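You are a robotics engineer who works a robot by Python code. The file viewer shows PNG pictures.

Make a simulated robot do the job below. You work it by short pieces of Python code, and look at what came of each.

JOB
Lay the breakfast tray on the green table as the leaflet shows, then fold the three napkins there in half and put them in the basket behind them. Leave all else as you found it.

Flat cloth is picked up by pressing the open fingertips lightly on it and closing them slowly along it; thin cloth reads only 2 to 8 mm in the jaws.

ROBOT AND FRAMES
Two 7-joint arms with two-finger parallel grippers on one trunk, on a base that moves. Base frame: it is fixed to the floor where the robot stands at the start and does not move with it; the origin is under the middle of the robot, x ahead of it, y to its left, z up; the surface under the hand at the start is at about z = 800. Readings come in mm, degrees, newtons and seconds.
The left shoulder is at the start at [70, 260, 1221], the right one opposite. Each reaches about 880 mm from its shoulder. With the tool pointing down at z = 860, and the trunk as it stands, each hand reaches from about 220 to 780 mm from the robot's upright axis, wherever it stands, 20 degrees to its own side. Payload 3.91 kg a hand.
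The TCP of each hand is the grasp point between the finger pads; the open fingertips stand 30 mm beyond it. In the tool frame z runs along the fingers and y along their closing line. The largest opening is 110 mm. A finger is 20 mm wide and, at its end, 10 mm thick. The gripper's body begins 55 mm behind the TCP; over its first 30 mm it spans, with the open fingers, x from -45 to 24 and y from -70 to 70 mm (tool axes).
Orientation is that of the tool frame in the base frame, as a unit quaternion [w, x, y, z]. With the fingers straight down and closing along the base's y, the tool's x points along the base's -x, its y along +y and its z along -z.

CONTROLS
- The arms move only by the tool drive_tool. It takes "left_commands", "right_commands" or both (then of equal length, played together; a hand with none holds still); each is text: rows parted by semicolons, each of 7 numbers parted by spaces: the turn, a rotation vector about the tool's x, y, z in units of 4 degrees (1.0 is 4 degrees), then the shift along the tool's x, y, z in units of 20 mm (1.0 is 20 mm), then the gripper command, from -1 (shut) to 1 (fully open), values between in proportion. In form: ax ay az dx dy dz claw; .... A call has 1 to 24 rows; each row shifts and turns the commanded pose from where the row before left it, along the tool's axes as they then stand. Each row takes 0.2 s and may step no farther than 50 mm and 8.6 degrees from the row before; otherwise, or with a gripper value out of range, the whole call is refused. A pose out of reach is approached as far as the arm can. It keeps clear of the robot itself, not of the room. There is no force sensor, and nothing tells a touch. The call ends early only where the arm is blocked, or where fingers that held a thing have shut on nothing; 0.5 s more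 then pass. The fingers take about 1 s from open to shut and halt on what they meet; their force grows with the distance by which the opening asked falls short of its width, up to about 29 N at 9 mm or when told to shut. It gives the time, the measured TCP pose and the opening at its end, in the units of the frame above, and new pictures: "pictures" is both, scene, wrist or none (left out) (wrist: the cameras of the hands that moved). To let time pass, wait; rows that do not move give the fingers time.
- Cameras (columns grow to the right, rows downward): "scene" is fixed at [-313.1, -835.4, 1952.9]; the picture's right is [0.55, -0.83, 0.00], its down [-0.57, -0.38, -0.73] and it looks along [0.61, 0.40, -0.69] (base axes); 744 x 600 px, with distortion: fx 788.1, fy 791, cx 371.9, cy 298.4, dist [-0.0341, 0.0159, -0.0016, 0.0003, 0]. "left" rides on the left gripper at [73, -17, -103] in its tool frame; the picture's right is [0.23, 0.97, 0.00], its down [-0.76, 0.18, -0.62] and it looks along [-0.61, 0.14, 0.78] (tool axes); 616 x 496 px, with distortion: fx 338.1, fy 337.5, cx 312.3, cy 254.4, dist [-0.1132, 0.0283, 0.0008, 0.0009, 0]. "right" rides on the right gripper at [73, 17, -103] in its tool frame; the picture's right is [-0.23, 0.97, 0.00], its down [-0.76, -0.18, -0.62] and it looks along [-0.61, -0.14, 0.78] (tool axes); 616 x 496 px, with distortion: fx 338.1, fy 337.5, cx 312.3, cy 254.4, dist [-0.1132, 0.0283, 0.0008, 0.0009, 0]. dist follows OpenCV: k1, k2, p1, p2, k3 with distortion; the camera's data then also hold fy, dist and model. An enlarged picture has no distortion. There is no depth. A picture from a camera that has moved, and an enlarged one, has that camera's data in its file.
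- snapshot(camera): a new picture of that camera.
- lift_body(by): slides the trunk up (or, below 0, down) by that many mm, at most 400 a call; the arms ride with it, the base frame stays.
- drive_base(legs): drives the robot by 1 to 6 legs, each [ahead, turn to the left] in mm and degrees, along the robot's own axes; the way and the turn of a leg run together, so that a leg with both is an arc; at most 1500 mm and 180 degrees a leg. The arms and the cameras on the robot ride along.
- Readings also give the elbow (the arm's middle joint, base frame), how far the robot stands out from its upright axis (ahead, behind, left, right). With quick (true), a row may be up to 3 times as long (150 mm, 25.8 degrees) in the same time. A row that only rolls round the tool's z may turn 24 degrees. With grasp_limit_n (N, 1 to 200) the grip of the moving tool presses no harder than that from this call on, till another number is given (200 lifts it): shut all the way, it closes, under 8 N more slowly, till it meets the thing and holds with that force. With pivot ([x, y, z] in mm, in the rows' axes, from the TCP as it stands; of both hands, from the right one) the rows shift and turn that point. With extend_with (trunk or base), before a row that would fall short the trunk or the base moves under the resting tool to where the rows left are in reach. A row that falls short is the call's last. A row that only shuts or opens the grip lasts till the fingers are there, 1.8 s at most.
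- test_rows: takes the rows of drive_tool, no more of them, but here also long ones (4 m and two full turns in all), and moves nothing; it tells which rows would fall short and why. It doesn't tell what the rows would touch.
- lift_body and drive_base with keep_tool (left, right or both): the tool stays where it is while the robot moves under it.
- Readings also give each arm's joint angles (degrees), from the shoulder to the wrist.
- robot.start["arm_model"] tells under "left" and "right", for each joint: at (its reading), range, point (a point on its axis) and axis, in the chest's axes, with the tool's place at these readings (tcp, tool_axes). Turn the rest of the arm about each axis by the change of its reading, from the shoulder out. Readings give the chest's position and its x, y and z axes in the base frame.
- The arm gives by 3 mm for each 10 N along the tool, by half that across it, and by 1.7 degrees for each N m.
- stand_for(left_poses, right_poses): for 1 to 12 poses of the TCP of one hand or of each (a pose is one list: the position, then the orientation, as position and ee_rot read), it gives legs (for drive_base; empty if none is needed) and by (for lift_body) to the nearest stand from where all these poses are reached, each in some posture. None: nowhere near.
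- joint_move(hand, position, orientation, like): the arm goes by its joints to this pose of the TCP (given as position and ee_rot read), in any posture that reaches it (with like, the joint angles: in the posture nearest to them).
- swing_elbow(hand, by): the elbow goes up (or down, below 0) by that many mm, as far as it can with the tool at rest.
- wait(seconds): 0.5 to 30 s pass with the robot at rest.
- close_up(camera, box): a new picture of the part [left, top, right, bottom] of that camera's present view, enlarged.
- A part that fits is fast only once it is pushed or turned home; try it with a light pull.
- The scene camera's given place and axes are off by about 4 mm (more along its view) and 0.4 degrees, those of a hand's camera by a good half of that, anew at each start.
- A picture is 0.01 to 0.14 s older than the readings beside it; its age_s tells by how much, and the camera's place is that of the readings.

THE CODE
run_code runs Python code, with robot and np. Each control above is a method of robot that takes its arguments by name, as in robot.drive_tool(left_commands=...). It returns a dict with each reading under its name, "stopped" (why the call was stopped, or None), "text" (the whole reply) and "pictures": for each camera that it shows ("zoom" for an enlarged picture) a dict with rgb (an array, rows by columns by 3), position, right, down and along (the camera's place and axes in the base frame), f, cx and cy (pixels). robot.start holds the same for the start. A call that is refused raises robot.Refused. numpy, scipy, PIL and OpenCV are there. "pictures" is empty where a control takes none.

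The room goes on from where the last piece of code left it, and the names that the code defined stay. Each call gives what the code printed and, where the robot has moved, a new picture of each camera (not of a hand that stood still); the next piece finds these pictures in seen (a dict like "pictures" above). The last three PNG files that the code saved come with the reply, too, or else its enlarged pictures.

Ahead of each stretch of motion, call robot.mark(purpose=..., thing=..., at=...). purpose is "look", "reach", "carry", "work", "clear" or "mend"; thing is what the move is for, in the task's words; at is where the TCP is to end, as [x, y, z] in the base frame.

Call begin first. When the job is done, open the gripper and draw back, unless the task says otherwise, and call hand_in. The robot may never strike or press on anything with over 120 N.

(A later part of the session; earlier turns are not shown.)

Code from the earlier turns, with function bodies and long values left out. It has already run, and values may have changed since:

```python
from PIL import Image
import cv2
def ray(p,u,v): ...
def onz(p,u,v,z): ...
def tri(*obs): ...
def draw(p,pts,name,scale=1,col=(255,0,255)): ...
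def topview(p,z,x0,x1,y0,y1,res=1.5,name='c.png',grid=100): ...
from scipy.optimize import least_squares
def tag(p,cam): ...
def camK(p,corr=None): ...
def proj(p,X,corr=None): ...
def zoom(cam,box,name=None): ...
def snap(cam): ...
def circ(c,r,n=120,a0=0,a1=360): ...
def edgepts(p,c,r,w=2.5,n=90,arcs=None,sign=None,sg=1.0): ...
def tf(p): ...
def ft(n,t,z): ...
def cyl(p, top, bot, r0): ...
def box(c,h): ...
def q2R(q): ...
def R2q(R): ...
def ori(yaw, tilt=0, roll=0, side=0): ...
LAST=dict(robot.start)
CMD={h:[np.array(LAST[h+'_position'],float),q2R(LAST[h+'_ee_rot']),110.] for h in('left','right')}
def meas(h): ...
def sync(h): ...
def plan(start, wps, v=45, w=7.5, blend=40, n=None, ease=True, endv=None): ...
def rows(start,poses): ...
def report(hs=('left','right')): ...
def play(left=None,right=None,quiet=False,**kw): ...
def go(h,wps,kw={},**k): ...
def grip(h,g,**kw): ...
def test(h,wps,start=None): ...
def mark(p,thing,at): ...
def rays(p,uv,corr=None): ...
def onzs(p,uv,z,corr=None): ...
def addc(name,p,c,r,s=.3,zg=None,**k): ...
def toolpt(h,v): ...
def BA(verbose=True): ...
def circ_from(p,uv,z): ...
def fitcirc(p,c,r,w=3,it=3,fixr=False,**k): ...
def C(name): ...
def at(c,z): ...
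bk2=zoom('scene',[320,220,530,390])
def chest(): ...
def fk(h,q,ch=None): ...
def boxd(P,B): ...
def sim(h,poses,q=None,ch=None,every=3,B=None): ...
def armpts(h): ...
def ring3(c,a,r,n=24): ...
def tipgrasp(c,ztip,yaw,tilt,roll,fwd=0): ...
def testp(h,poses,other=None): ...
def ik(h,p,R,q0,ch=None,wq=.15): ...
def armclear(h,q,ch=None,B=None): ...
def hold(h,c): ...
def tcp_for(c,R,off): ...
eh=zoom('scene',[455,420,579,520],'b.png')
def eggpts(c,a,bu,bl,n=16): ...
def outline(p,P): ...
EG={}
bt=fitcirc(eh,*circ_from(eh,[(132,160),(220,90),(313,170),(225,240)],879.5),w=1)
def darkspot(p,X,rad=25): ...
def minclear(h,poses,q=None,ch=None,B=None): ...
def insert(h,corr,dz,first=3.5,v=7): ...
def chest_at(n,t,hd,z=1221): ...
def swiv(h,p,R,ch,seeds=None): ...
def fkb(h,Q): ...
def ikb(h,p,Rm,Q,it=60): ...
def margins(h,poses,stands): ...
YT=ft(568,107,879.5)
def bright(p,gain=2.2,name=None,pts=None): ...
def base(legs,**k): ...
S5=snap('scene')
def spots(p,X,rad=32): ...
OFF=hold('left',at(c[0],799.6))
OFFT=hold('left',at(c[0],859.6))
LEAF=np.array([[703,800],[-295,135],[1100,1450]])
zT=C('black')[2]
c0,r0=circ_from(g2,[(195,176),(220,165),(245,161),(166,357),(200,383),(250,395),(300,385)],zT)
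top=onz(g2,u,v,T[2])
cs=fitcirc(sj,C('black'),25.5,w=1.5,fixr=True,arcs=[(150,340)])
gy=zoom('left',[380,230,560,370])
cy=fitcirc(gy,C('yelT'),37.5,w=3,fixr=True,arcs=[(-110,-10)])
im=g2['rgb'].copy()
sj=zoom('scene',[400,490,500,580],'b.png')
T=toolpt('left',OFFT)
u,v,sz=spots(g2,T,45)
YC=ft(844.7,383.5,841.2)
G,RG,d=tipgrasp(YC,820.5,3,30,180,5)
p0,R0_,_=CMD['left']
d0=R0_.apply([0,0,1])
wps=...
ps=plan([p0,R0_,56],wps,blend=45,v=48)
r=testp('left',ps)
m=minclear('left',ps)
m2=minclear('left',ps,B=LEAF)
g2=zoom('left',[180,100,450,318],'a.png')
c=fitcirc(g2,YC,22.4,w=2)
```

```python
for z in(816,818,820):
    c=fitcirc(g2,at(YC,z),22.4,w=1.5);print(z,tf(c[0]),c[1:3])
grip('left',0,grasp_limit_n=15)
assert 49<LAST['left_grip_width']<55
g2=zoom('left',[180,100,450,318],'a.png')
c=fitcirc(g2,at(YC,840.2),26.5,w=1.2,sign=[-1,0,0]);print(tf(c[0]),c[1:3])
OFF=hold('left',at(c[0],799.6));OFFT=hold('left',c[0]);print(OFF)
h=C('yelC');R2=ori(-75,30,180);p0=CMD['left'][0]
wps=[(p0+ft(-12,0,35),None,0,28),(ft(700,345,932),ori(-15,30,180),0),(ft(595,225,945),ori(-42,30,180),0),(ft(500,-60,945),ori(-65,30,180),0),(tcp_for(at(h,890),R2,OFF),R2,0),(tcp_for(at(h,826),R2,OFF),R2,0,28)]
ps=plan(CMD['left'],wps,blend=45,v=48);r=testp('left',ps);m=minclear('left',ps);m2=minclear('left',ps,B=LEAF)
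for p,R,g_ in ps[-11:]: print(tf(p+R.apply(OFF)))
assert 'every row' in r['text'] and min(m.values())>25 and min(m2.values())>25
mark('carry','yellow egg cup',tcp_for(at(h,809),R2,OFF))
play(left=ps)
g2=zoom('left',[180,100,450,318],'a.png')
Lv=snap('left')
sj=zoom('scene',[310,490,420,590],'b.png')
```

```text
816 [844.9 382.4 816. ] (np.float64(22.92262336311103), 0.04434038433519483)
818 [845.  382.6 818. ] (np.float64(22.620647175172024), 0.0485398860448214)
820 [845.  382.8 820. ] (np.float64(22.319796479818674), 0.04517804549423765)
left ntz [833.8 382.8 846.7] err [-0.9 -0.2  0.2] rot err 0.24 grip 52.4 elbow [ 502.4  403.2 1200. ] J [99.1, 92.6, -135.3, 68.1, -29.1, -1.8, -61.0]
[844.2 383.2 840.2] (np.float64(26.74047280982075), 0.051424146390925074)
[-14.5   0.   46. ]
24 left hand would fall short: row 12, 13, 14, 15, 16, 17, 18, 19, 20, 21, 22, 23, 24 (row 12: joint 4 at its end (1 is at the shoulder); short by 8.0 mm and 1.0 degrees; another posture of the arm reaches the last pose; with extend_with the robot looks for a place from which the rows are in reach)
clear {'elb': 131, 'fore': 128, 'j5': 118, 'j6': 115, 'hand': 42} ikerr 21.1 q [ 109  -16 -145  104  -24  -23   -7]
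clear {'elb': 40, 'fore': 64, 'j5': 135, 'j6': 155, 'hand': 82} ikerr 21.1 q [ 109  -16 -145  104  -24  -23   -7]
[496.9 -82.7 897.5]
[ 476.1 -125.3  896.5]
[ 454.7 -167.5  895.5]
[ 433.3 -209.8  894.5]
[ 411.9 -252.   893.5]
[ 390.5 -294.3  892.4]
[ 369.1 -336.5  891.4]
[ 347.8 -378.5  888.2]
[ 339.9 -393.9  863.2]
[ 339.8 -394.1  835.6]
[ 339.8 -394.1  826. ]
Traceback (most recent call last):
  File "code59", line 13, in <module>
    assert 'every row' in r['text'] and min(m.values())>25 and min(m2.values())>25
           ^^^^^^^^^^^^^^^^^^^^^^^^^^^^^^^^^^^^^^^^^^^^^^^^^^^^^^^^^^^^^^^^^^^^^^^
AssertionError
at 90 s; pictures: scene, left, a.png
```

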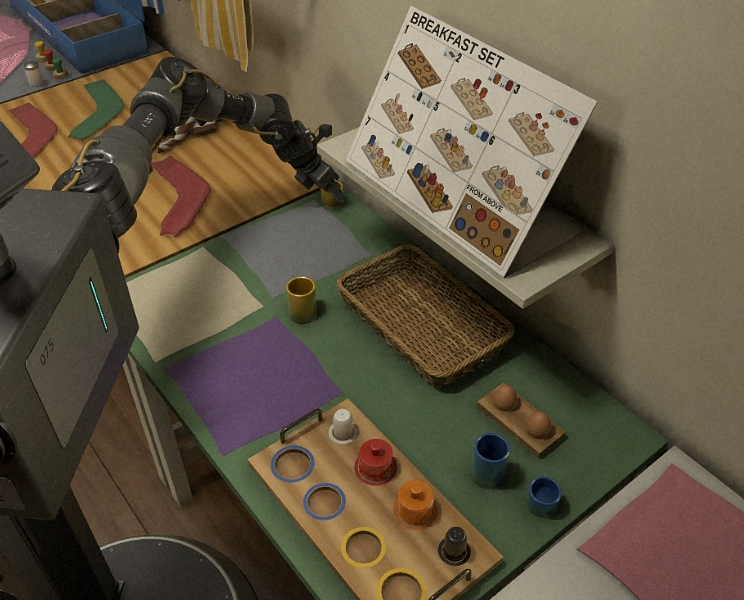

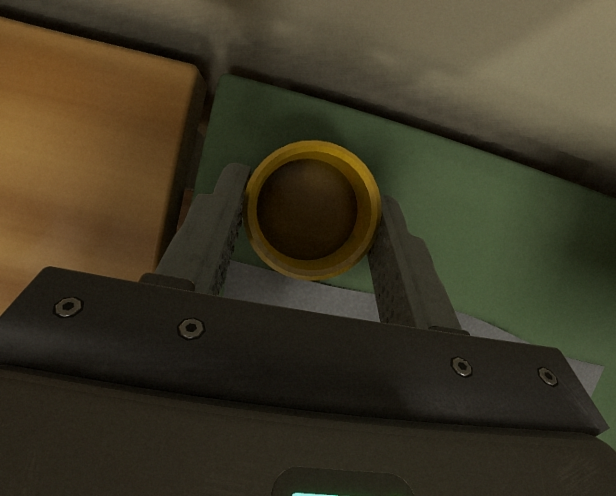

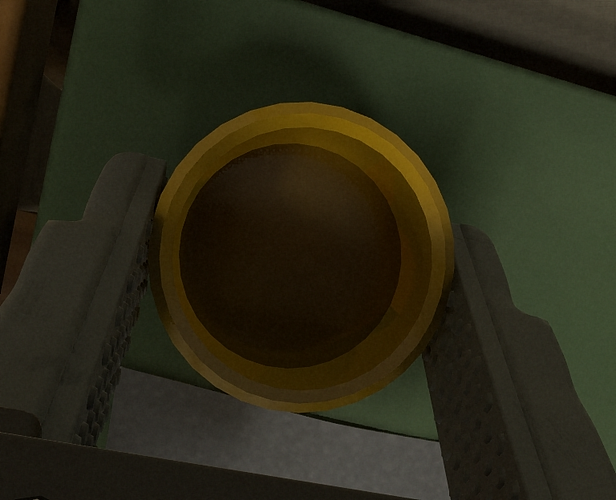

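```python
R2=ori(-82,30,180)
wps=[(p0+ft(-12,0,35),None,0,28),(ft(700,345,932),ori(-15,30,180),0),(ft(595,225,945),ori(-42,30,180),0),(ft(540,-110,945),ori(-65,30,180),0),(tcp_for(at(h,892),R2,OFF),R2,0),(tcp_for(at(h,826),R2,OFF),R2,0,28)]
ps=plan(CMD['left'],wps,blend=45,v=48);r=testp('left',ps);m=minclear('left',ps);m2=minclear('left',ps,B=LEAF)
for p,R,g_ in ps[-11:]: print(tf(p+R.apply(OFF)))
assert 'every row' in r['text'] and min(m.values())>25 and min(m2.values())>25
mark('carry','yellow egg cup',tcp_for(at(h,809),R2,OFF))
play(left=ps)
g2=zoom('left',[180,100,450,318],'a.png')
Lv=snap('left')
sj=zoom('scene',[310,490,420,590],'b.png')
```

```text
24 every row is in reach
clear {'elb': 69, 'fore': 105, 'j5': 117, 'j6': 113, 'hand': 38} ikerr 0.0 q [  88    4 -111  102  -52  -31  -37]
clear {'elb': 34, 'fore': 44, 'j5': 121, 'j6': 141, 'hand': 71} ikerr 0.0 q [  88    4 -111  102  -52  -31  -37]
[ 537.2 -122.7  897.7]
[ 512.8 -162.   897. ]
[ 485.1 -199.2  896.2]
[ 457.5 -236.3  895.4]
[ 429.8 -273.5  894.6]
[ 402.1 -310.6  893.8]
[ 374.4 -347.7  893. ]
[ 347.3 -384.1  887.3]
[ 339.9 -394.   862.2]
[ 339.8 -394.1  835.4]
[ 339.8 -394.1  826. ]
left ntz [ 337.  -383.4  873.1] err [-1.4  0.3  0. ] rot err 0.14 grip 52.4 elbow [ 506.8 -120.2 1174. ] J [84.0, 5.7, -105.6, 101.3, -56.5, -33.5, -39.6]
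at 96 s; pictures: scene, left, a.png, b.png
```

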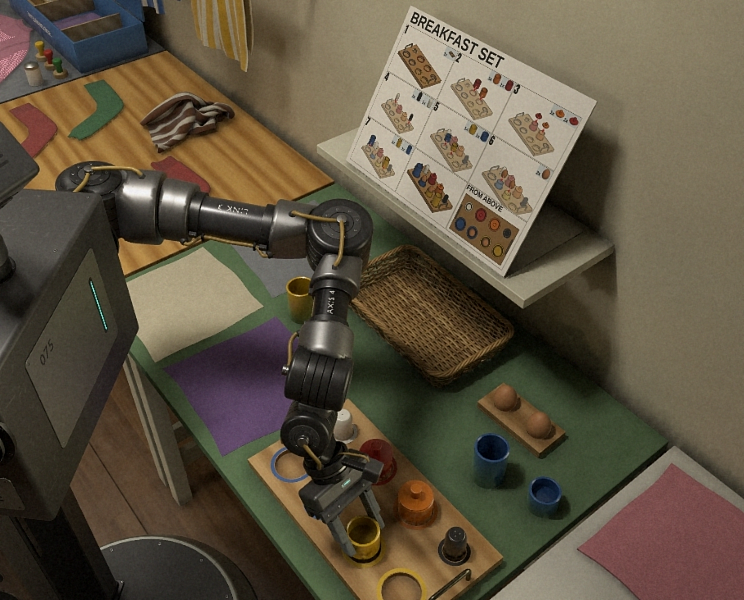

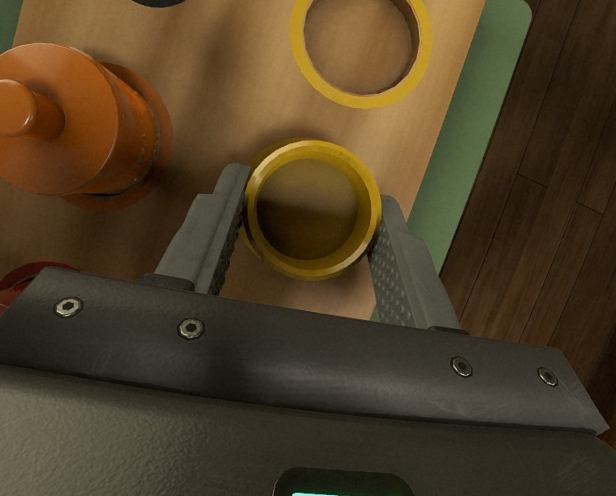

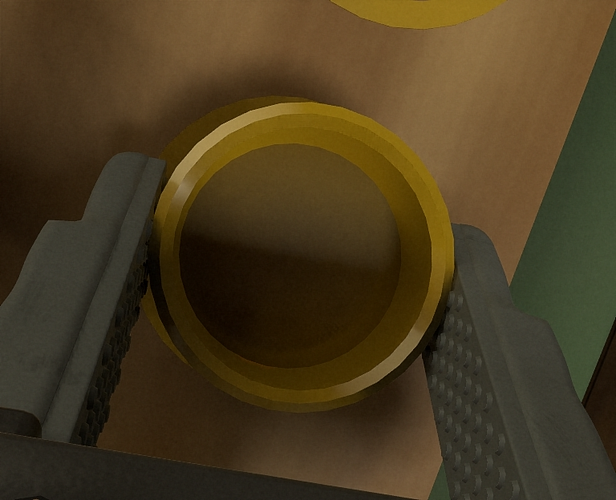

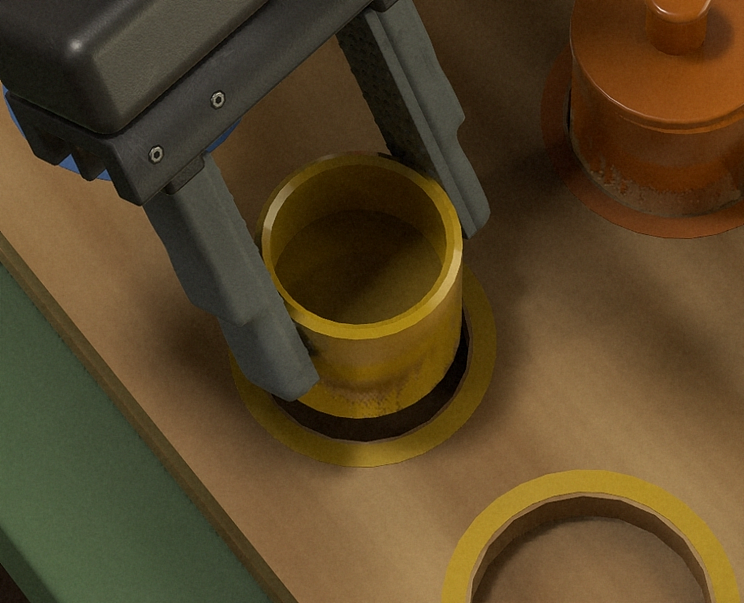

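```python
gy=zoom('left',[270,0,450,130]);cy=fitcirc(gy,C('yelT'),37.5,w=2.5,fixr=True);print('yelT by hand',tf(cy[0]),'map',tf(C('yelT')),cy[2]);dh=cy[0]-C('yelT')
T=toolpt('left',OFFT);c=fitcirc(g2,T,26.6,w=1.2,arcs=[(170,330)],fixr=True);print('cup by hand',tf(c[0]),tf(T),c[2],'bottom',tf(toolpt('left',OFF)))
cf=fitcirc(g2,T-[0,0,21],22.4,w=1.2);print('floor',tf(cf[0]),cf[1:3])
cs=fitcirc(sj,C('yelC'),35,w=1.5,fixr=True,arcs=[(190,330)]);ci=fitcirc(sj,T+[0,0,1],22.4,w=1.5);print('scene ring',tf(cs[0]),'cup',tf(ci[0]),ci[1:3],'map',tf(C('yelC')))
print('corr hand',tf(at(C('yelC')+dh-cf[0],0)),'corr scene',tf(at(cs[0]-ci[0],0)))
```

```text
yelT by hand [ 339.4 -489.5  818. ] map [ 340.1 -487.4  818. ] 0.1255038748496915
cup by hand [ 337.9 -393.5  866.6] [ 338.3 -393.8  866.6] 0.16634561175098206 bottom [ 338.5 -393.8  826. ]
floor [ 339.2 -394.9  845.6] (np.float64(22.428355208333645), 0.04889098803858971)
scene ring [ 339.8 -394.5  818. ] cup [ 339.2 -394.   867.6] (np.float64(22.436318025468424), 0.04490849150853293) map [ 339.8 -394.1  818. ]
corr hand [-0.1 -1.3  0. ] corr scene [ 0.6 -0.4  0. ]
at 96 s; pictures: 221_zoom.png
```

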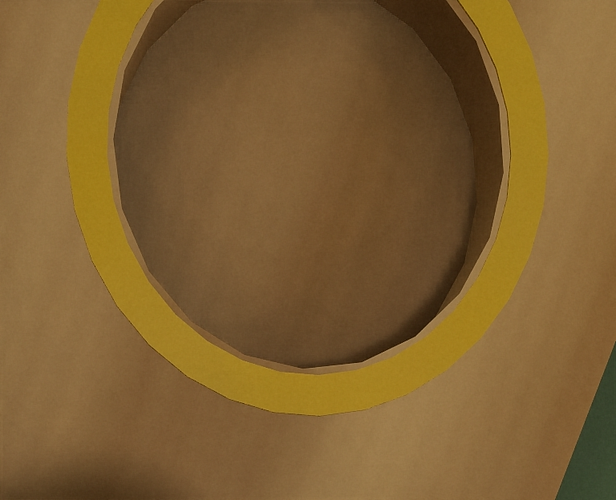

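```python
insert('left',ft(.3,-.5,0),826-808.6)
sj=zoom('scene',[310,490,420,590],'b.png')
T=toolpt('left',OFFT);ci=fitcirc(sj,T+[0,0,1],22.4,w=1.5);print(tf(ci[0]),ci[1:3]);YCt=ci[0]
# choose the heading for the right arm's remaining parts
BC=fitcirc(eh,*circ_from(eh,[(458,415),(540,351),(624,428),(545,494)],841.4),w=1)[0];print(tf(BC))
jobs={'bc':('right',[tipgrasp(BC,820,y,20,-180,4) for y in(-10,10)]),'bcP':('right',[tipgrasp(C('bluC'),z,y,20,-180,4) for y in(10,50,80) for z in(880,)]),
'egg1':('right',[tipgrasp(EG[1],822,y,30,-180,0) for y in(0,20)]),'egg2':('right',[tipgrasp(EG[2],822,y,30,-180,0) for y in(0,15)]),
'eggPb10':('right',[tipgrasp(C('bluC'),890,y,30,-180,0) for y in(10,)]),'eggPb70':('right',[tipgrasp(C('bluC'),890,y,30,-180,0) for y in(70,)]),'eggPy':('right',[tipgrasp(C('yelC'),890,y,30,-180,0) for y in(20,60)]),
'bt':('right',[tipgrasp(bt[0],845,y,10,-180,0) for y in(0,)]),'btP':('right',[tipgrasp(C('bluT'),890,y,10,-180,0) for y in(40,80)]),'yt':('right',[tipgrasp(YT,845,y,10,-180,0) for y in(40,)]),'ytP':('right',[tipgrasp(C('yelT'),890,y,10,-180,0) for y in(0,40)])}
stands=[(0,0,hd,z) for hd in(-20,-10,0,10,20) for z in(1221,1300)]
res={k:margins(h_,p,stands).max(1) for k,(h_,p) in jobs.items()}
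print(' '*22,*['%7s'%k for k in res])
for i,s in enumerate(stands): print('%-22s'%str(s),*['%7d'%res[k][i] for k in res])
```

```text
left ntz [ 336.8 -383.5  857.1] err [-1.2  0.4  1.4] rot err 0.14 grip 52.4 elbow [ 505.3 -118.6 1161. ] J [82.2, 5.6, -106.5, 99.8, -54.5, -34.6, -41.7]
went down 16.0 of 17.4 side [-0.5  0.4  0. ]
[ 338.9 -393.5  851.6] (np.float64(22.44249002526695), 0.04645188990458138)
[ 626.5 -508.1  841.4]
                            bc     bcP    egg1    egg2 eggPb10 eggPb70   eggPy      bt     btP      yt     ytP
(0, 0, -20, 1221)           13      21       3      -7       1      19      25      26      19    -238      23
(0, 0, -20, 1300)           -5      29     -52     -53      11      26      32      16      26    -277      27
(0, 0, -10, 1221)           34      12      32      26     -53      10      17      26       9    -108      18
(0, 0, -10, 1300)           25      20      18       8       4      19      25      30      17    -137      27
(0, 0, 0, 1221)             36       4      42      42    -128       3      12      25       0       6      11
(0, 0, 0, 1300)             41      13      38      32      -9      12      20      31       8       4      24
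(0, 0, 10, 1221)            37     -14      43      43    -247      -9       9      23     -63      20      14
(0, 0, 10, 1300)            43       8      44      44     -38       8      17      31       1      20      21
(0, 0, 20, 1221)            40     -41      43      43    -187     -24       9      20    -122      26      13
(0, 0, 20, 1300)            42       5      44      44     -68       6      17      34     -37      27      20
at 97 s; pictures: scene, left, b.png
```

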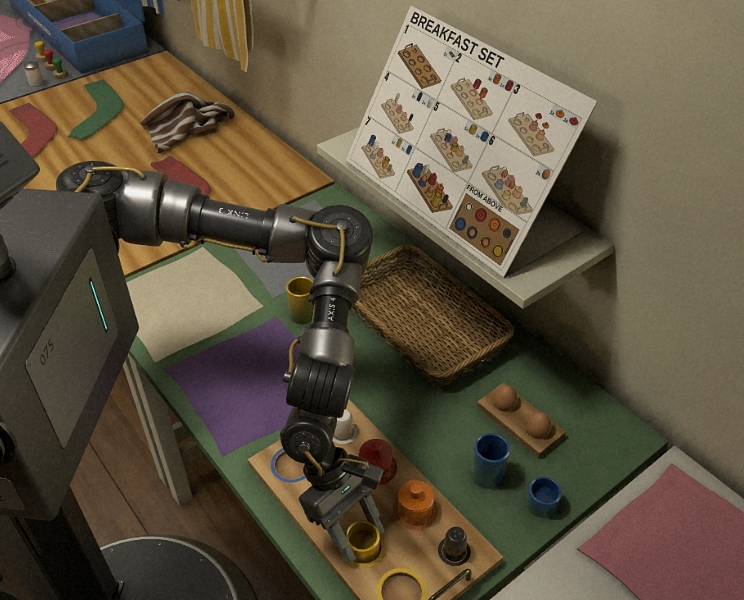

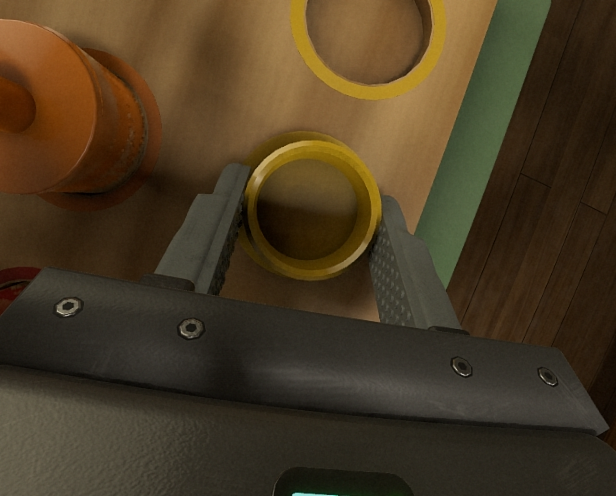

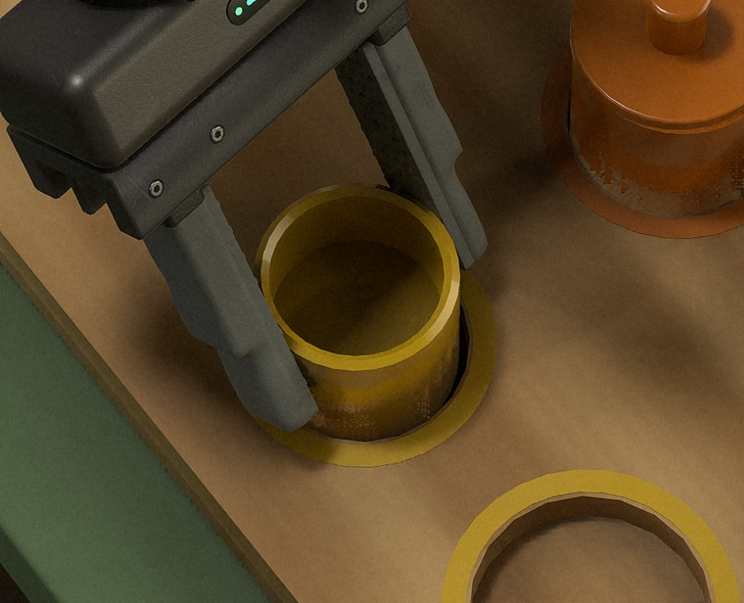

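```python
L=lambda c,z,ys,tl,f=0:('left',[tipgrasp(c,z,y,tl,180,f) for y in ys])
jobs={'bc35':L(BC,821,(-55,-60),35,4),'bc40':L(BC,821,(-55,-60),40,4),'bcP':L(C('bluC'),860,(-80,-95),40,4),'egg1':L(EG[1],822,(-35,-45),33),'egg2':L(EG[2],822,(-40,-48),35),
'eggPb':L(C('bluC'),880,(-80,-95),35),'eggPy':L(C('yelC'),880,(-80,-95),35),'bt':L(bt[0],845,(-55,),20),'btP':L(C('bluT'),890,(-80,-100),20),'yt':L(YT,845,(-50,-70),20),'ytP':L(C('yelT'),890,(-80,-95),20),'yt30':L(YT,845,(-50,-80),30),'ytP30':L(C('yelT'),890,(-80,-95),30)}
stands=[(0,0,hd,z) for hd in(-44.4,-50,-55) for z in(1221,1170)]
res={k:margins(h_,p,stands).max(1) for k,(h_,p) in jobs.items()}
print(' '*22,*['%6s'%k for k in res])
for i,s in enumerate(stands): print('%-22s'%str(s),*['%6d'%res[k][i] for k in res])
p0,R0_,_=CMD['left'];d0=R0_.apply([0,0,1])
for tl in(35,38,41):
    G,RG,d=tipgrasp(BC,821.5,-57,tl,180,5)
    wps=[(p0+[0,0,70],None,74,30),(ft(480,-420,940),ori(-68,35,180),74),(G+[0,0,75]-d*10,RG,74),(G,RG,74,22)]
    ps=plan([p0,R0_,74],wps,blend=35,v=48);r=testp('left',ps);minclear('left',ps)
```

```text
bc35   bc40    bcP   egg1   egg2  eggPb  eggPy     bt    btP     yt    ytP   yt30  ytP30
(0, 0, -44.4, 1221)         4     16     17     40     24     16     35     30      5     14     15     18     22
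(0, 0, -44.4, 1170)        15     24     12     36     31     11     32     28      2     10     15     14     22
(0, 0, -50, 1221)          23     30     12     40     36     11     30     30      0     13     22     17     29
(0, 0, -50, 1170)          30     36      7     36     38      6     27     27    -24      8     22     13     29
(0, 0, -55, 1221)          34     39      8     40     43      6     26     29    -29     12     29     17     34
(0, 0, -55, 1170)          39     44      3     36     38      2     22     27    -61      8     29     13     34
13 every row is in reach
clear {'elb': 94, 'fore': 95, 'j5': 91, 'j6': 97, 'hand': 96} ikerr 0.0 q [  78   -6 -110   22  -39   -1  -67]
13 every row is in reach
clear {'elb': 93, 'fore': 94, 'j5': 92, 'j6': 102, 'hand': 97} ikerr 0.0 q [  78   -2 -108   32  -36   -8  -65]
13 every row is in reach
clear {'elb': 93, 'fore': 95, 'j5': 95, 'j6': 109, 'hand': 98} ikerr 0.0 q [  78    1 -108   39  -32  -13  -65]
at 97 s; pictures: scene
```

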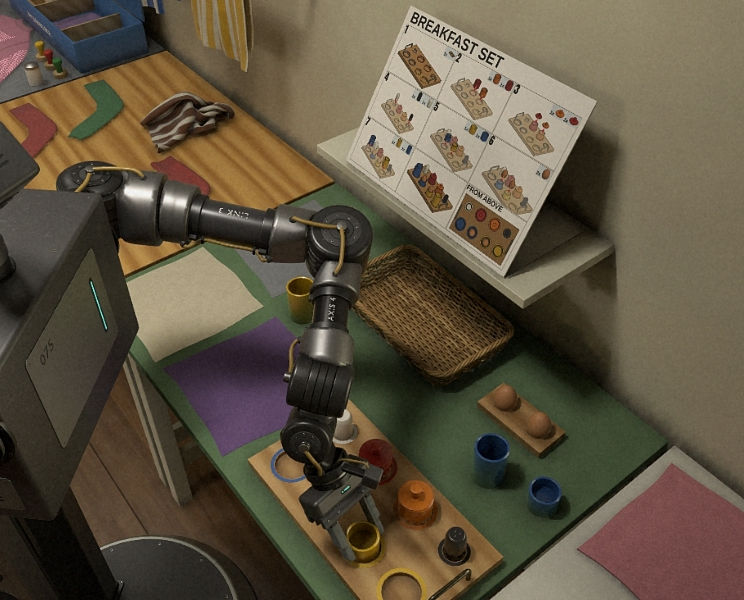

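```python
wps=[(p0+[0,0,72],None,74,30),(ft(430,-260,950),ori(-45,20,180),60),(ft(520,-70,950),ori(0,8,180),44)]
ps=plan([p0,R0_,74],wps,blend=45,v=48);r=testp('left',ps);m=minclear('left',ps);m2=minclear('left',ps,B=LEAF)
assert 'every row' in r['text'] and min(m.values())>25 and min(m2.values())>25
mark('clear','yellow egg cup',wps[-1][0])
grip('left',74,quiet=True)
play(left=ps)
sj=zoom('scene',[255,390,515,600],'a.png')
print(tf(fitcirc(sj,YCt,22.4,w=1.5)[0]))
```

```text
15 every row is in reach
clear {'elb': 99, 'fore': 129, 'j5': 161, 'j6': 135, 'hand': 86} ikerr 0.0 q [ 102   45 -110  131  -81   -7   39]
clear {'elb': 32, 'fore': 47, 'j5': 152, 'j6': 150, 'hand': 104} ikerr 0.0 q [ 102   45 -110  131  -81   -7   39]
left ntz [518.9 -69.3 950.1] err [-1.1  0.7  0.1] rot err 0.24 grip 44.4 elbow [ 602.2  112.8 1299. ] J [108.7, 43.4, -119.5, 131.8, -73.9, -6.6, 39.1]
[ 338.6 -394.   851.6]
at 101 s; pictures: scene, left, a.png
```

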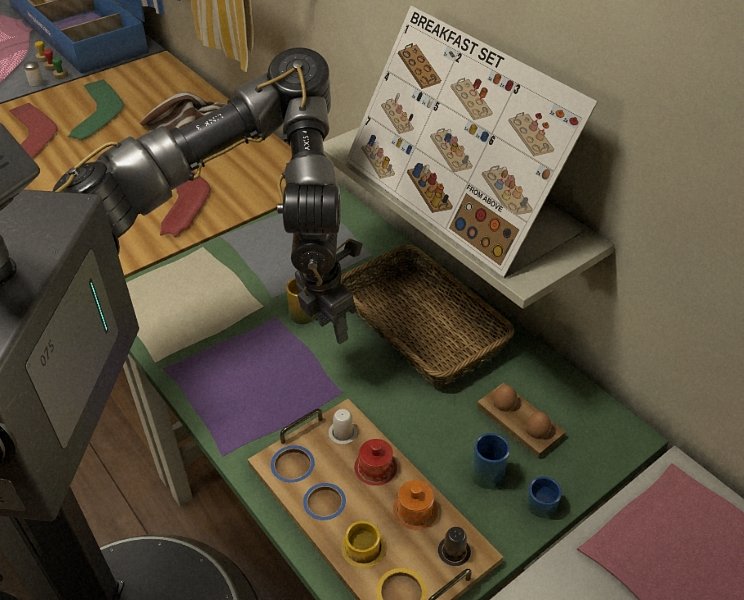

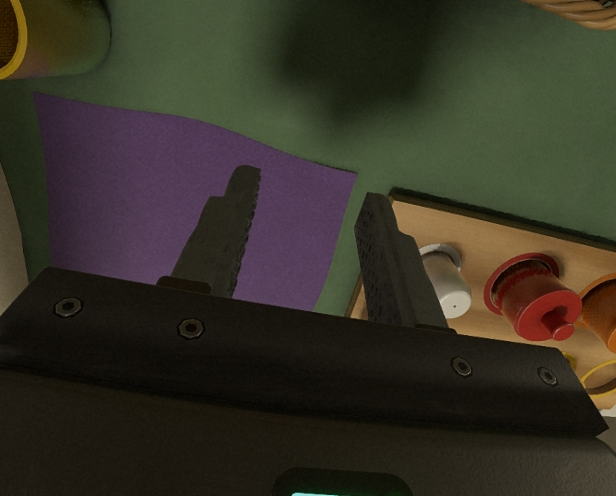

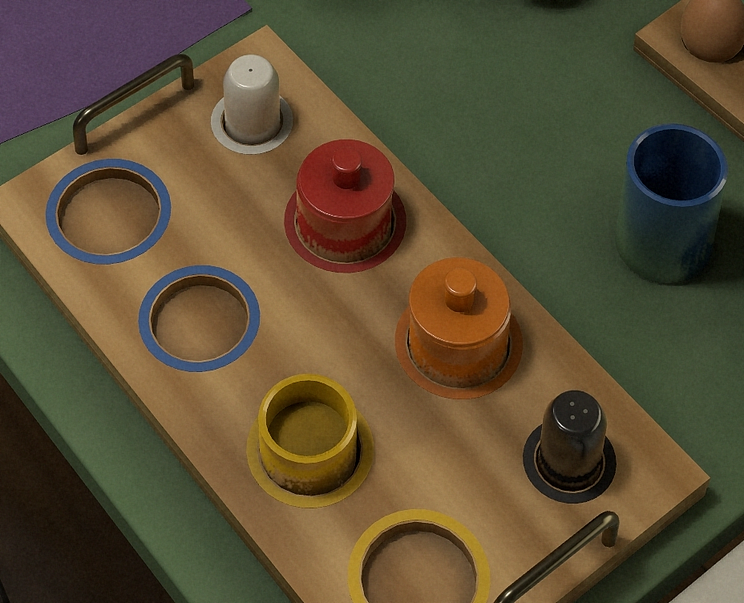

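```python
YCt=fitcirc(sj,YCt,22.4,w=1.5)[0]
G,RG,d=tipgrasp(BC,819,0,14,-180,2)
mark('reach','blue egg cup',G)
r=base([[0,43]])
def lift(by,**k):
    r=robot.lift_body(by=by,**k);LAST.update(r)
    for h in('left','right'): sync(h)
    print('stopped',r['stopped'],'chest',tf(LAST['chest position']));report();return r
r=lift(75)
```

```text
stopped None base [-0.5 -0.2  0. ] -1.2000000000000028 chest [   0.1   -0.6 1219.5]
left ntz [425.4 303.5 950.5] err [0. 0. 0.] rot err 0.00 grip 44.4 elbow [ 363.   492.8 1300. ] J [108.7, 43.2, -119.5, 131.8, -74.1, -6.5, 39.9]
right ntz [ 338.2 -395.8  955. ] err [0. 0. 0.] rot err 0.00 grip 76.4 elbow [  97.  -640.1 1214. ] J [71.5, 88.7, -77.5, 143.4, -62.5, -12.1, -75.5]
stopped None chest [   0.5   -0.2 1294.2]
left ntz [ 426.2  303.5 1024.8] err [0. 0. 0.] rot err 0.00 grip 44.4 elbow [ 363.3  491.8 1375. ] J [108.7, 43.1, -119.5, 131.8, -74.1, -6.4, 39.9]
right ntz [ 338.  -395.8 1029.9] err [0. 0. 0.] rot err 0.00 grip 76.4 elbow [  95.7 -639.5 1288. ] J [69.7, 88.7, -75.6, 143.5, -62.5, -12.1, -75.5]
at 105 s; pictures: scene, right, left
```

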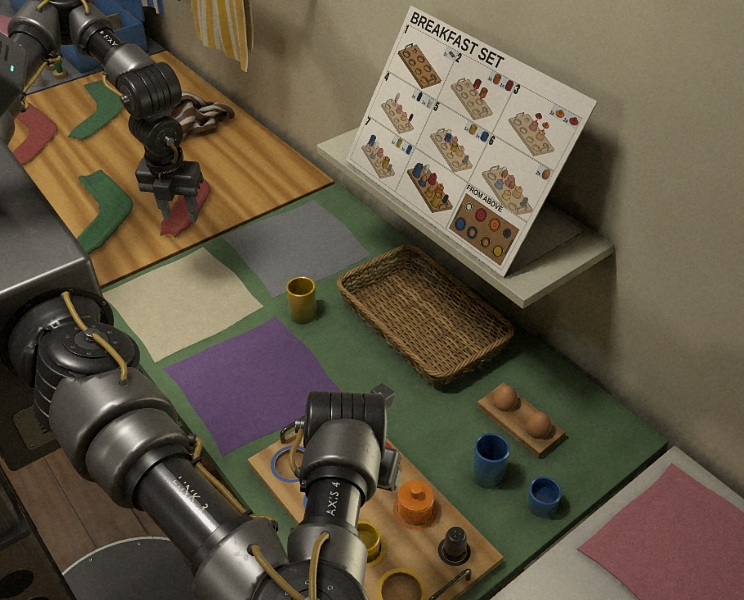

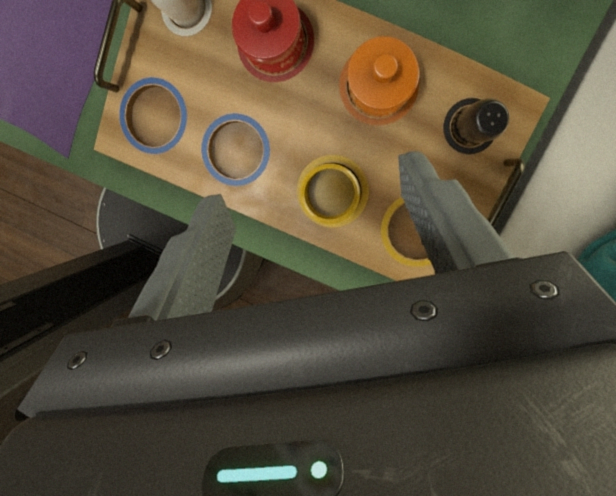

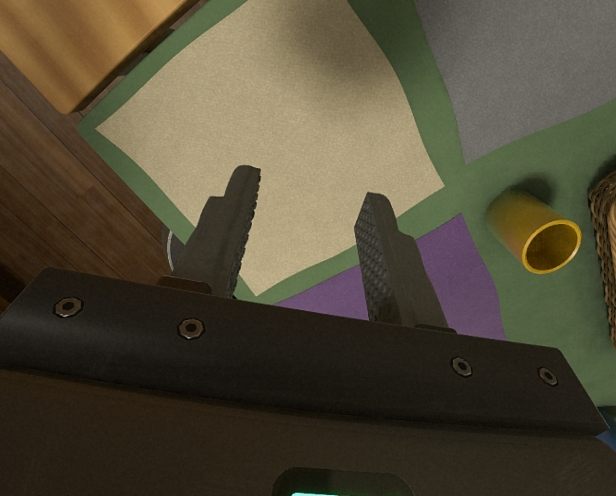

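```python
L2=snap('left');S6=snap('scene');napS2=zoom('scene',[95,180,400,470])
gw=zoom('right',[110,60,380,240])
for n,r_ in(('bluT',37.5),('bluC',35)):
    c=fitcirc(gw,at(C(n),819.2),r_,w=2.5);print(n,tf(c[0]),c[1:3],'diff',tf(c[0]-C(n)))
G,RG,d=tipgrasp(BC,818.5,12,14,-180,2)
wps=[(ft(560,-490,960),ori(18,16,-180),74),(G-d*55,RG,74),(G,RG,74,25)]
ps=plan(CMD['right'],wps,blend=35,v=48);r=testp('right',ps);m=minclear('right',ps)
assert 'every row' in r['text'] and min(m.values())>25
mark('reach','blue egg cup',G)
play(right=ps)
g2=zoom('right',[180,100,450,318],'a.png')
c=fitcirc(bright(g2),BC,22.4,w=2);print(tf(c[0]),c[1:3])
```

```text
bluT [ 339.8 -198.8  819.2] (np.float64(37.173751160346704), 0.05499244550144766) diff [ 0.5 -2.1  1.3]
bluC [ 340.2 -291.2  819.2] (np.float64(34.74222970943717), 0.0494670543858291) diff [ 0.7 -1.2  1.2]
11 every row is in reach
clear {'elb': 332, 'fore': 169, 'j5': 157, 'j6': 149, 'hand': 110} ikerr 0.0 q [  67   43  -84   46  -58   -2 -103]
right ntz [ 621.  -508.5  847.1] err [-0.4  0.7 -0.5] rot err 0.32 grip 73.4 elbow [ 338.1 -499.8 1183. ] J [67.5, 42.5, -84.4, 45.2, -57.9, -1.6, -102.9]
[ 627.5 -506.8  841.4] (np.float64(22.111092656124583), 0.049429296291295444)
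at 108 s; pictures: scene, right, a.png
```

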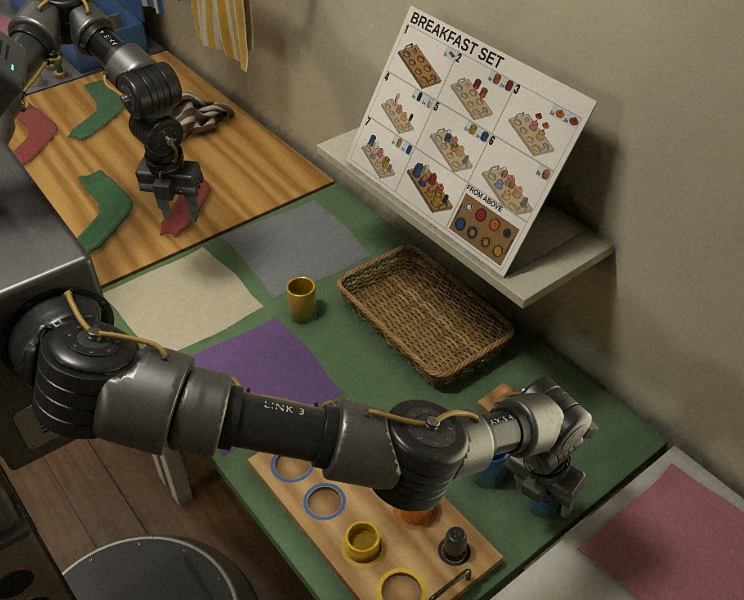

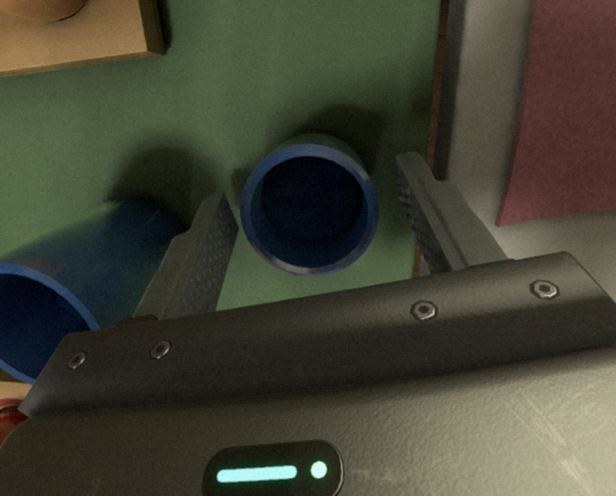

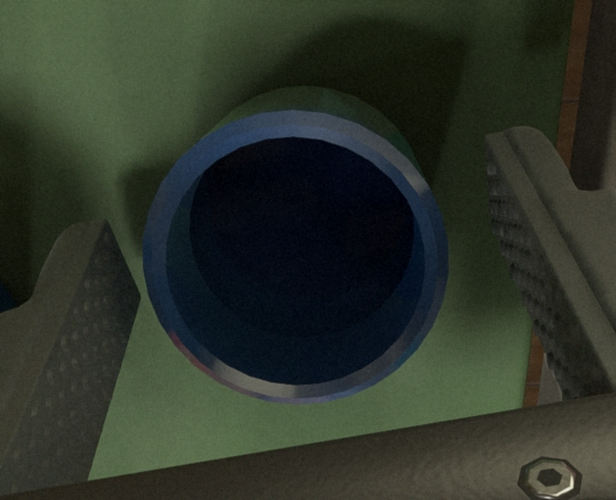

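```python
def fit3(p,c,r,w=2,**k):
    c1,r1,e,uv=fitcirc(p,c,r,w=w,**k)
    s=least_squares(lambda x:np.linalg.norm(onzs(p,uv,x[2])[:,:2]-x[:2],axis=1)-r,c1,loss='cauchy',f_scale=.2)
    return s.x,float(np.median(np.abs(s.fun))),len(uv)
btA=zoom('right',[0,170,220,400])
grip('right',0,grasp_limit_n=15)
assert 49<LAST['right_grip_width']<55
g2=zoom('right',[180,100,450,318])
c,e,n=fit3(bright(g2),ft(627.5,-507.5,840),22.45);print(tf(c),e,n)
OFF=hold('right',at(c,799.6));OFFT=hold('right',c);print(OFF)
h=C('bluC');R2=ori(35,14,-180);p0=CMD['right'][0]
wps=[(p0+ft(-5,-3,60),None,0,30),(ft(540,-490,945),ori(15,14,-180),0),(tcp_for(at(h,897)+ft(15,-12,0),R2,OFF),R2,0),(tcp_for(at(h,860),R2,OFF),R2,0,35),(tcp_for(at(h,826),R2,OFF),R2,0,28)]
ps=plan(CMD['right'],wps,blend=35,v=48);r=testp('right',ps);m=minclear('right',ps)
for p,R,g_ in ps: print(tf(p+R.apply(OFF)))
assert 'every row' in r['text'] and min(m.values())>25
mark('carry','blue egg cup',tcp_for(at(h,809),R2,OFF))
play(right=ps)
g2=zoom('right',[180,100,450,318],'a.png')
Rv=snap('right')
```

```text
right ntz [ 620.9 -508.6  847.7] err [-0.5  0.5  0.1] rot err 0.21 grip 51.5 elbow [ 336.5 -501.4 1183. ] J [67.3, 42.9, -84.2, 46.1, -57.6, -2.1, -102.6]
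[ 626.8 -507.   839.7] 0.0474679811803167 88
[-5.7 -0.4 48.1]
13 every row is in reach
clear {'elb': 339, 'fore': 171, 'j5': 159, 'j6': 148, 'hand': 110} ikerr 0.0 q [ 52  57 -83 133 -70 -40 -61]
[ 626.  -508.2  813.9]
[ 622.3 -509.2  842.6]
[ 599.1 -503.6  870.7]
[ 558.8 -490.4  889.5]
[ 521.4 -464.2  896.9]
[ 487.9 -431.6  896.9]
[ 454.4 -399.1  896.9]
[ 420.9 -366.5  897. ]
[ 387.4 -333.9  897. ]
[ 355.1 -302.9  891.3]
[ 341.7 -291.8  862.9]
[ 339.5 -290.   835.5]
[ 339.5 -290.   826. ]
right ntz [ 334.4 -292.7  875.1] err [-0.3  1.1  1. ] rot err 0.22 grip 51.5 elbow [ 259.9 -565.9 1179. ] J [60.9, 57.1, -95.3, 133.5, -63.9, -39.4, -60.6]
at 114 s; pictures: scene, right, a.png
```

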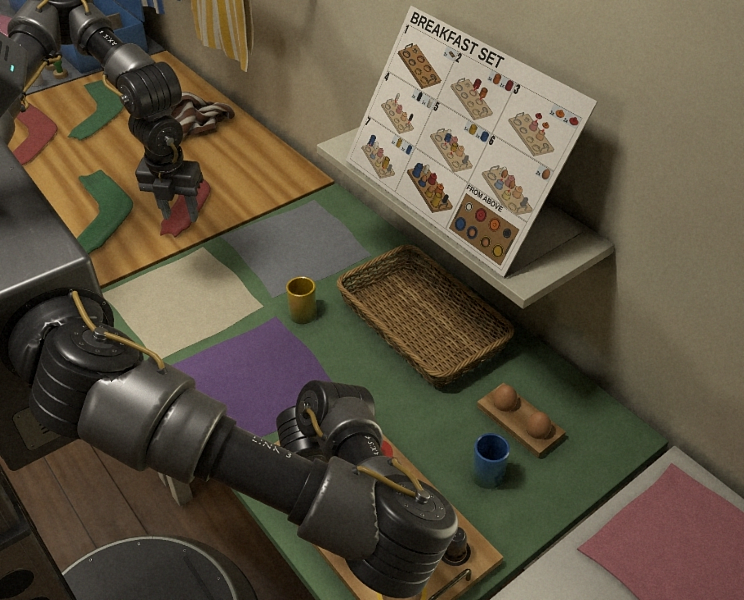

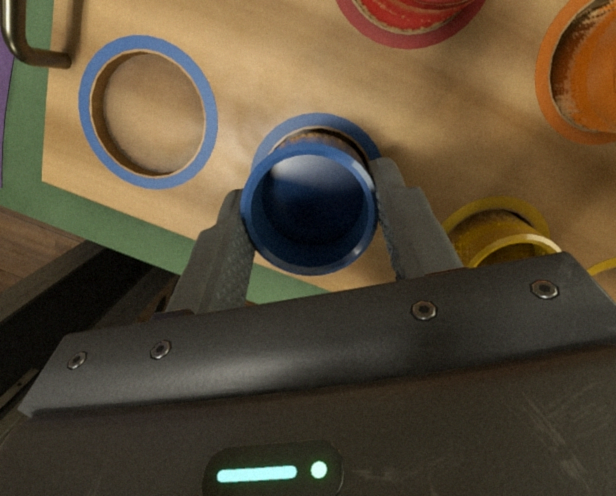

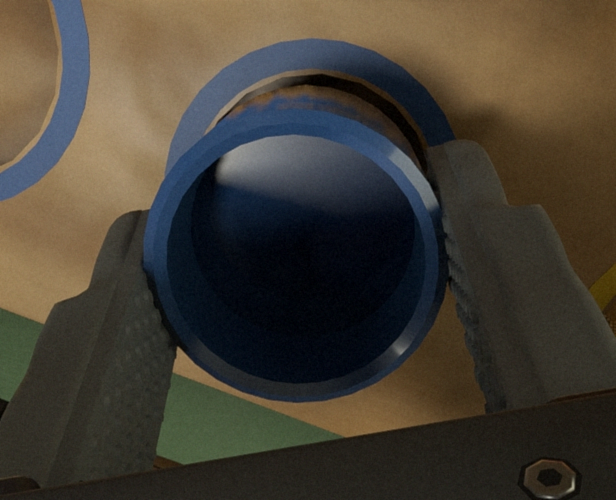

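```python
gw=zoom('right',[60,20,260,200]);cT,e,n=fit3(gw,C('bluT'),37.5,w=2.5);print('bluT',tf(cT),e,n,'diff',tf(cT-C('bluT')))
cr=fitcirc(g2,at(C('bluC'),cT[2]),35,w=2,fixr=True,arcs=[(-30,95)]);print('ring',tf(cr[0]),cr[2],tf(cr[0]-C('bluC')))
T=toolpt('right',OFFT);cc,e,n=fit3(bright(g2),T,22.45,w=1.2);print('cup',tf(cc),e,n,tf(T),'bottom',tf(toolpt('right',OFF)))
bot=cc+toolpt('right',OFF)-T
corr=at(cr[0]-bot,0);print(tf(corr))
assert np.linalg.norm(corr)<3
insert('right',corr,toolpt('right',OFF)[2]-808.6)
g2=zoom('right',[180,100,450,318],'a.png')
cc,e,n=fit3(bright(g2),toolpt('right',OFFT),22.45,w=1.2);print('cup',tf(cc),e,n)
cr=fitcirc(g2,at(C('bluC'),cT[2]),35,w=2,fixr=True,arcs=[(-30,95)]);print('ring',tf(cr[0]),cr[2])
```

```text
bluT [ 339.6 -196.9  817.4] 0.05319581437551335 90 diff [ 0.3 -0.3 -0.5]
ring [ 339.9 -290.1  817.4] 0.04835918692033658 [ 0.5 -0.2 -0.6]
cup [ 339.5 -289.1  867.2] 0.0493403916840105 90 [ 339.2 -288.9  867.1] bottom [ 339.  -288.8  827. ]
[ 0.6 -1.2  0. ]
right ntz [ 334.5 -293.5  857.6] err [-0.8  1.   0.9] rot err 0.22 grip 51.5 elbow [ 252.6 -566.2 1169. ] J [57.8, 57.2, -95.0, 130.7, -60.2, -40.6, -65.5]
went down 17.5 of 18.4 side [-0.5  0.3  0. ]
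cup [ 339.6 -290.   849.8] 0.04822207498169817 90
ring [ 339.7 -290.5  817.4] 0.04602426065494214
at 115 s; pictures: scene, right, a.png
```

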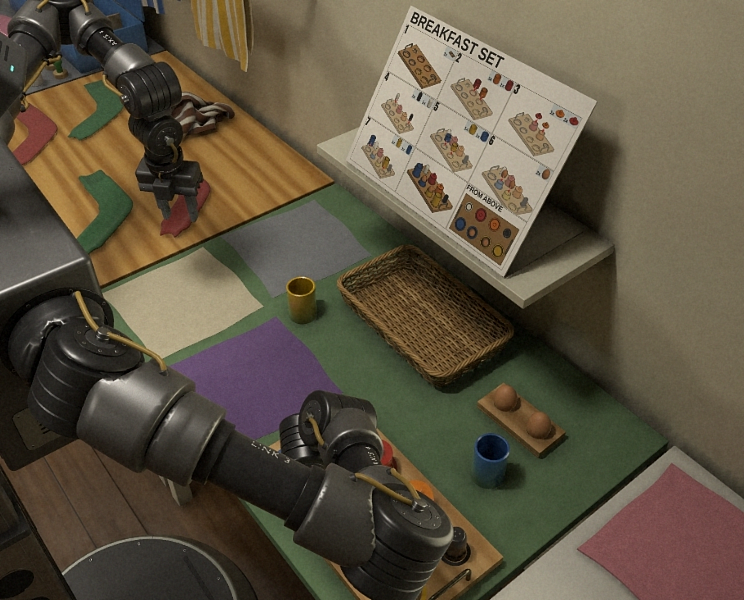

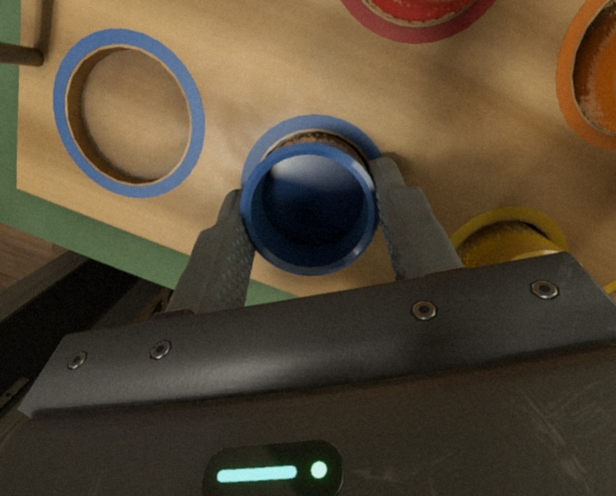

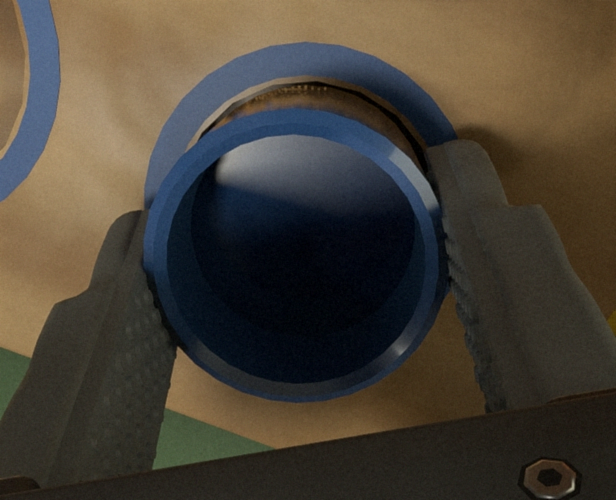

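```python
BCt=at(cc,851.5)
Image.fromarray(bk2['rgb']).save('c.png')
for z in(850,860): print(z,[np.round(tf(onz(S5,u,v,z))[:2]) for u,v in[(338,282),(407,246),(513,333),(440,384),(480,362)]])
def contact(c,yaw,tilt,roll,lx=-5,lz=26):
    R=ori(yaw,tilt,roll);return np.array(c)-R.apply([lx,0,lz]),R,R.apply([0,0,1])
E1=at(EG[1],826.8);G,RG,d=contact(E1,18,30,-180)
p0,R0_,_=CMD['right']
wps=[(p0+[0,0,72],None,72,30),(ft(560,-335,935),ori(20,28,-180),60),(G-d*45+[0,0,15],RG,60)]
ps=plan([p0,R0_,72],wps,blend=35,v=48);r=testp('right',ps+[(G,RG,60)]);m=minclear('right',ps+[(G,RG,60)])
for p,R,g_ in ps: print(tf(p+R.apply([0,0,30])))
assert 'every row' in r['text'] and min(m.values())>22
mark('clear','blue egg cup',wps[0][0])
grip('right',72,quiet=True)
mark('reach','egg',G)
play(right=ps)
g2=zoom('right',[200,60,470,278],'a.png')
Rv=snap('right')
```

```text
850 [array([651.,  95.]), array([837.,  95.]), array([ 832., -231.]), array([ 636., -239.]), array([ 730., -245.])]
860 [array([645.,  86.]), array([829.,  86.]), array([ 824., -237.]), array([ 629., -245.]), array([ 723., -251.])]
12 every row is in reach
clear {'elb': 266, 'fore': 54, 'j5': 63, 'j6': 34, 'hand': 13} ikerr 0.0 q [ 67  31 -88  53 -40  -9 -94]
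[ 341.2 -290.4  842.2]
[ 341.5 -290.4  871.4]
[ 360.  -293.5  897.7]
[ 407.2 -301.5  902. ]
[ 454.7 -309.6  903.7]
[ 502.2 -317.7  905.6]
[ 549.7 -325.9  907.3]
[ 596.8 -330.   903.2]
[ 642.8 -330.2  893.3]
[ 688.8 -330.1  883.3]
[ 704.9 -330.1  879.8]
Traceback (most recent call last):
  File "code69", line 12, in <module>
    assert 'every row' in r['text'] and min(m.values())>22
           ^^^^^^^^^^^^^^^^^^^^^^^^^^^^^^^^^^^^^^^^^^^^^^^
AssertionError
at 115 s; pictures: scene, c.png
```

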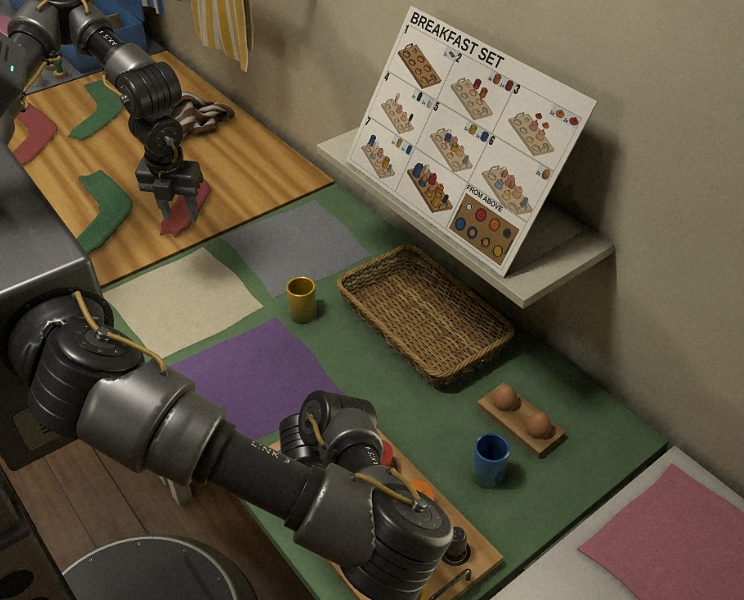

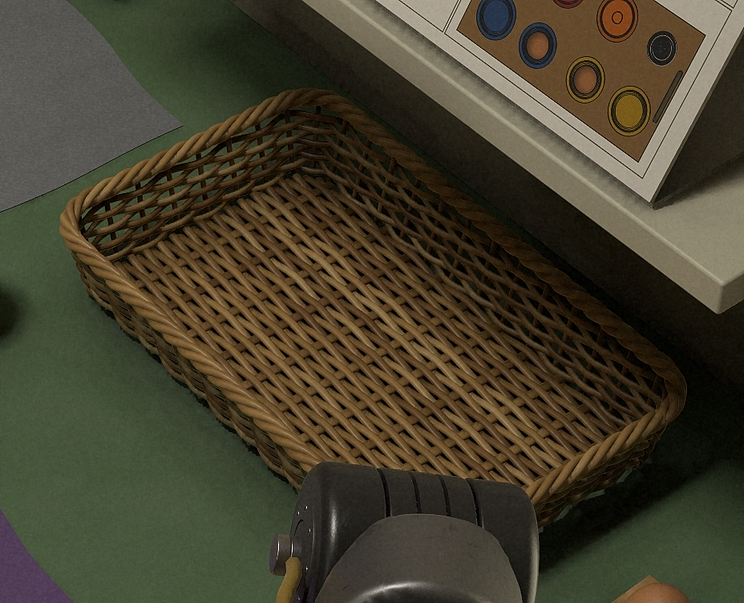

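```python
wps=[(p0+[0,0,72],None,72,30),(ft(530,-318,930),ori(20,30,-180),60),(ft(625,-325,900),RG,60),(G-d*38,RG,60,35)]
ps=plan([p0,R0_,72],wps,blend=35,v=48);r=testp('right',ps+[(G,RG,60)]);m=minclear('right',ps+[(G,RG,60)])
for p,R,g_ in ps: print(tf(p+R.apply([0,0,30])))
assert 'every row' in r['text'] and min(m.values())>22
mark('clear','blue egg cup',wps[0][0])
grip('right',72,quiet=True)
mark('reach','egg',G)
play(right=ps)
g2=zoom('right',[200,60,470,278],'a.png')
Rv=snap('right')
```

```text
13 every row is in reach
clear {'elb': 266, 'fore': 54, 'j5': 63, 'j6': 44, 'hand': 29} ikerr 0.0 q [ 67  31 -87  53 -40  -9 -94]
[ 341.2 -290.4  841.7]
[ 341.4 -290.4  870. ]
[ 357.1 -292.1  895.9]
[ 403.5 -297.   900.7]
[ 450.4 -302.1  901.7]
[ 497.2 -307.4  902.8]
[ 543.9 -312.5  901.3]
[ 587.7 -316.3  890.3]
[ 630.9 -320.   877.1]
[ 665.  -323.6  868.4]
[ 697.  -327.6  861.2]
[ 708.2 -329.1  858.7]
right ntz [ 693.9 -332.6  884.9] err [-0.   1.1  0.2] rot err 0.18 grip 59.8 elbow [ 361.2 -467.9 1178. ] J [68.4, 36.6, -84.8, 64.8, -44.6, -13.9, -90.5]
at 119 s; pictures: scene, right, a.png
```

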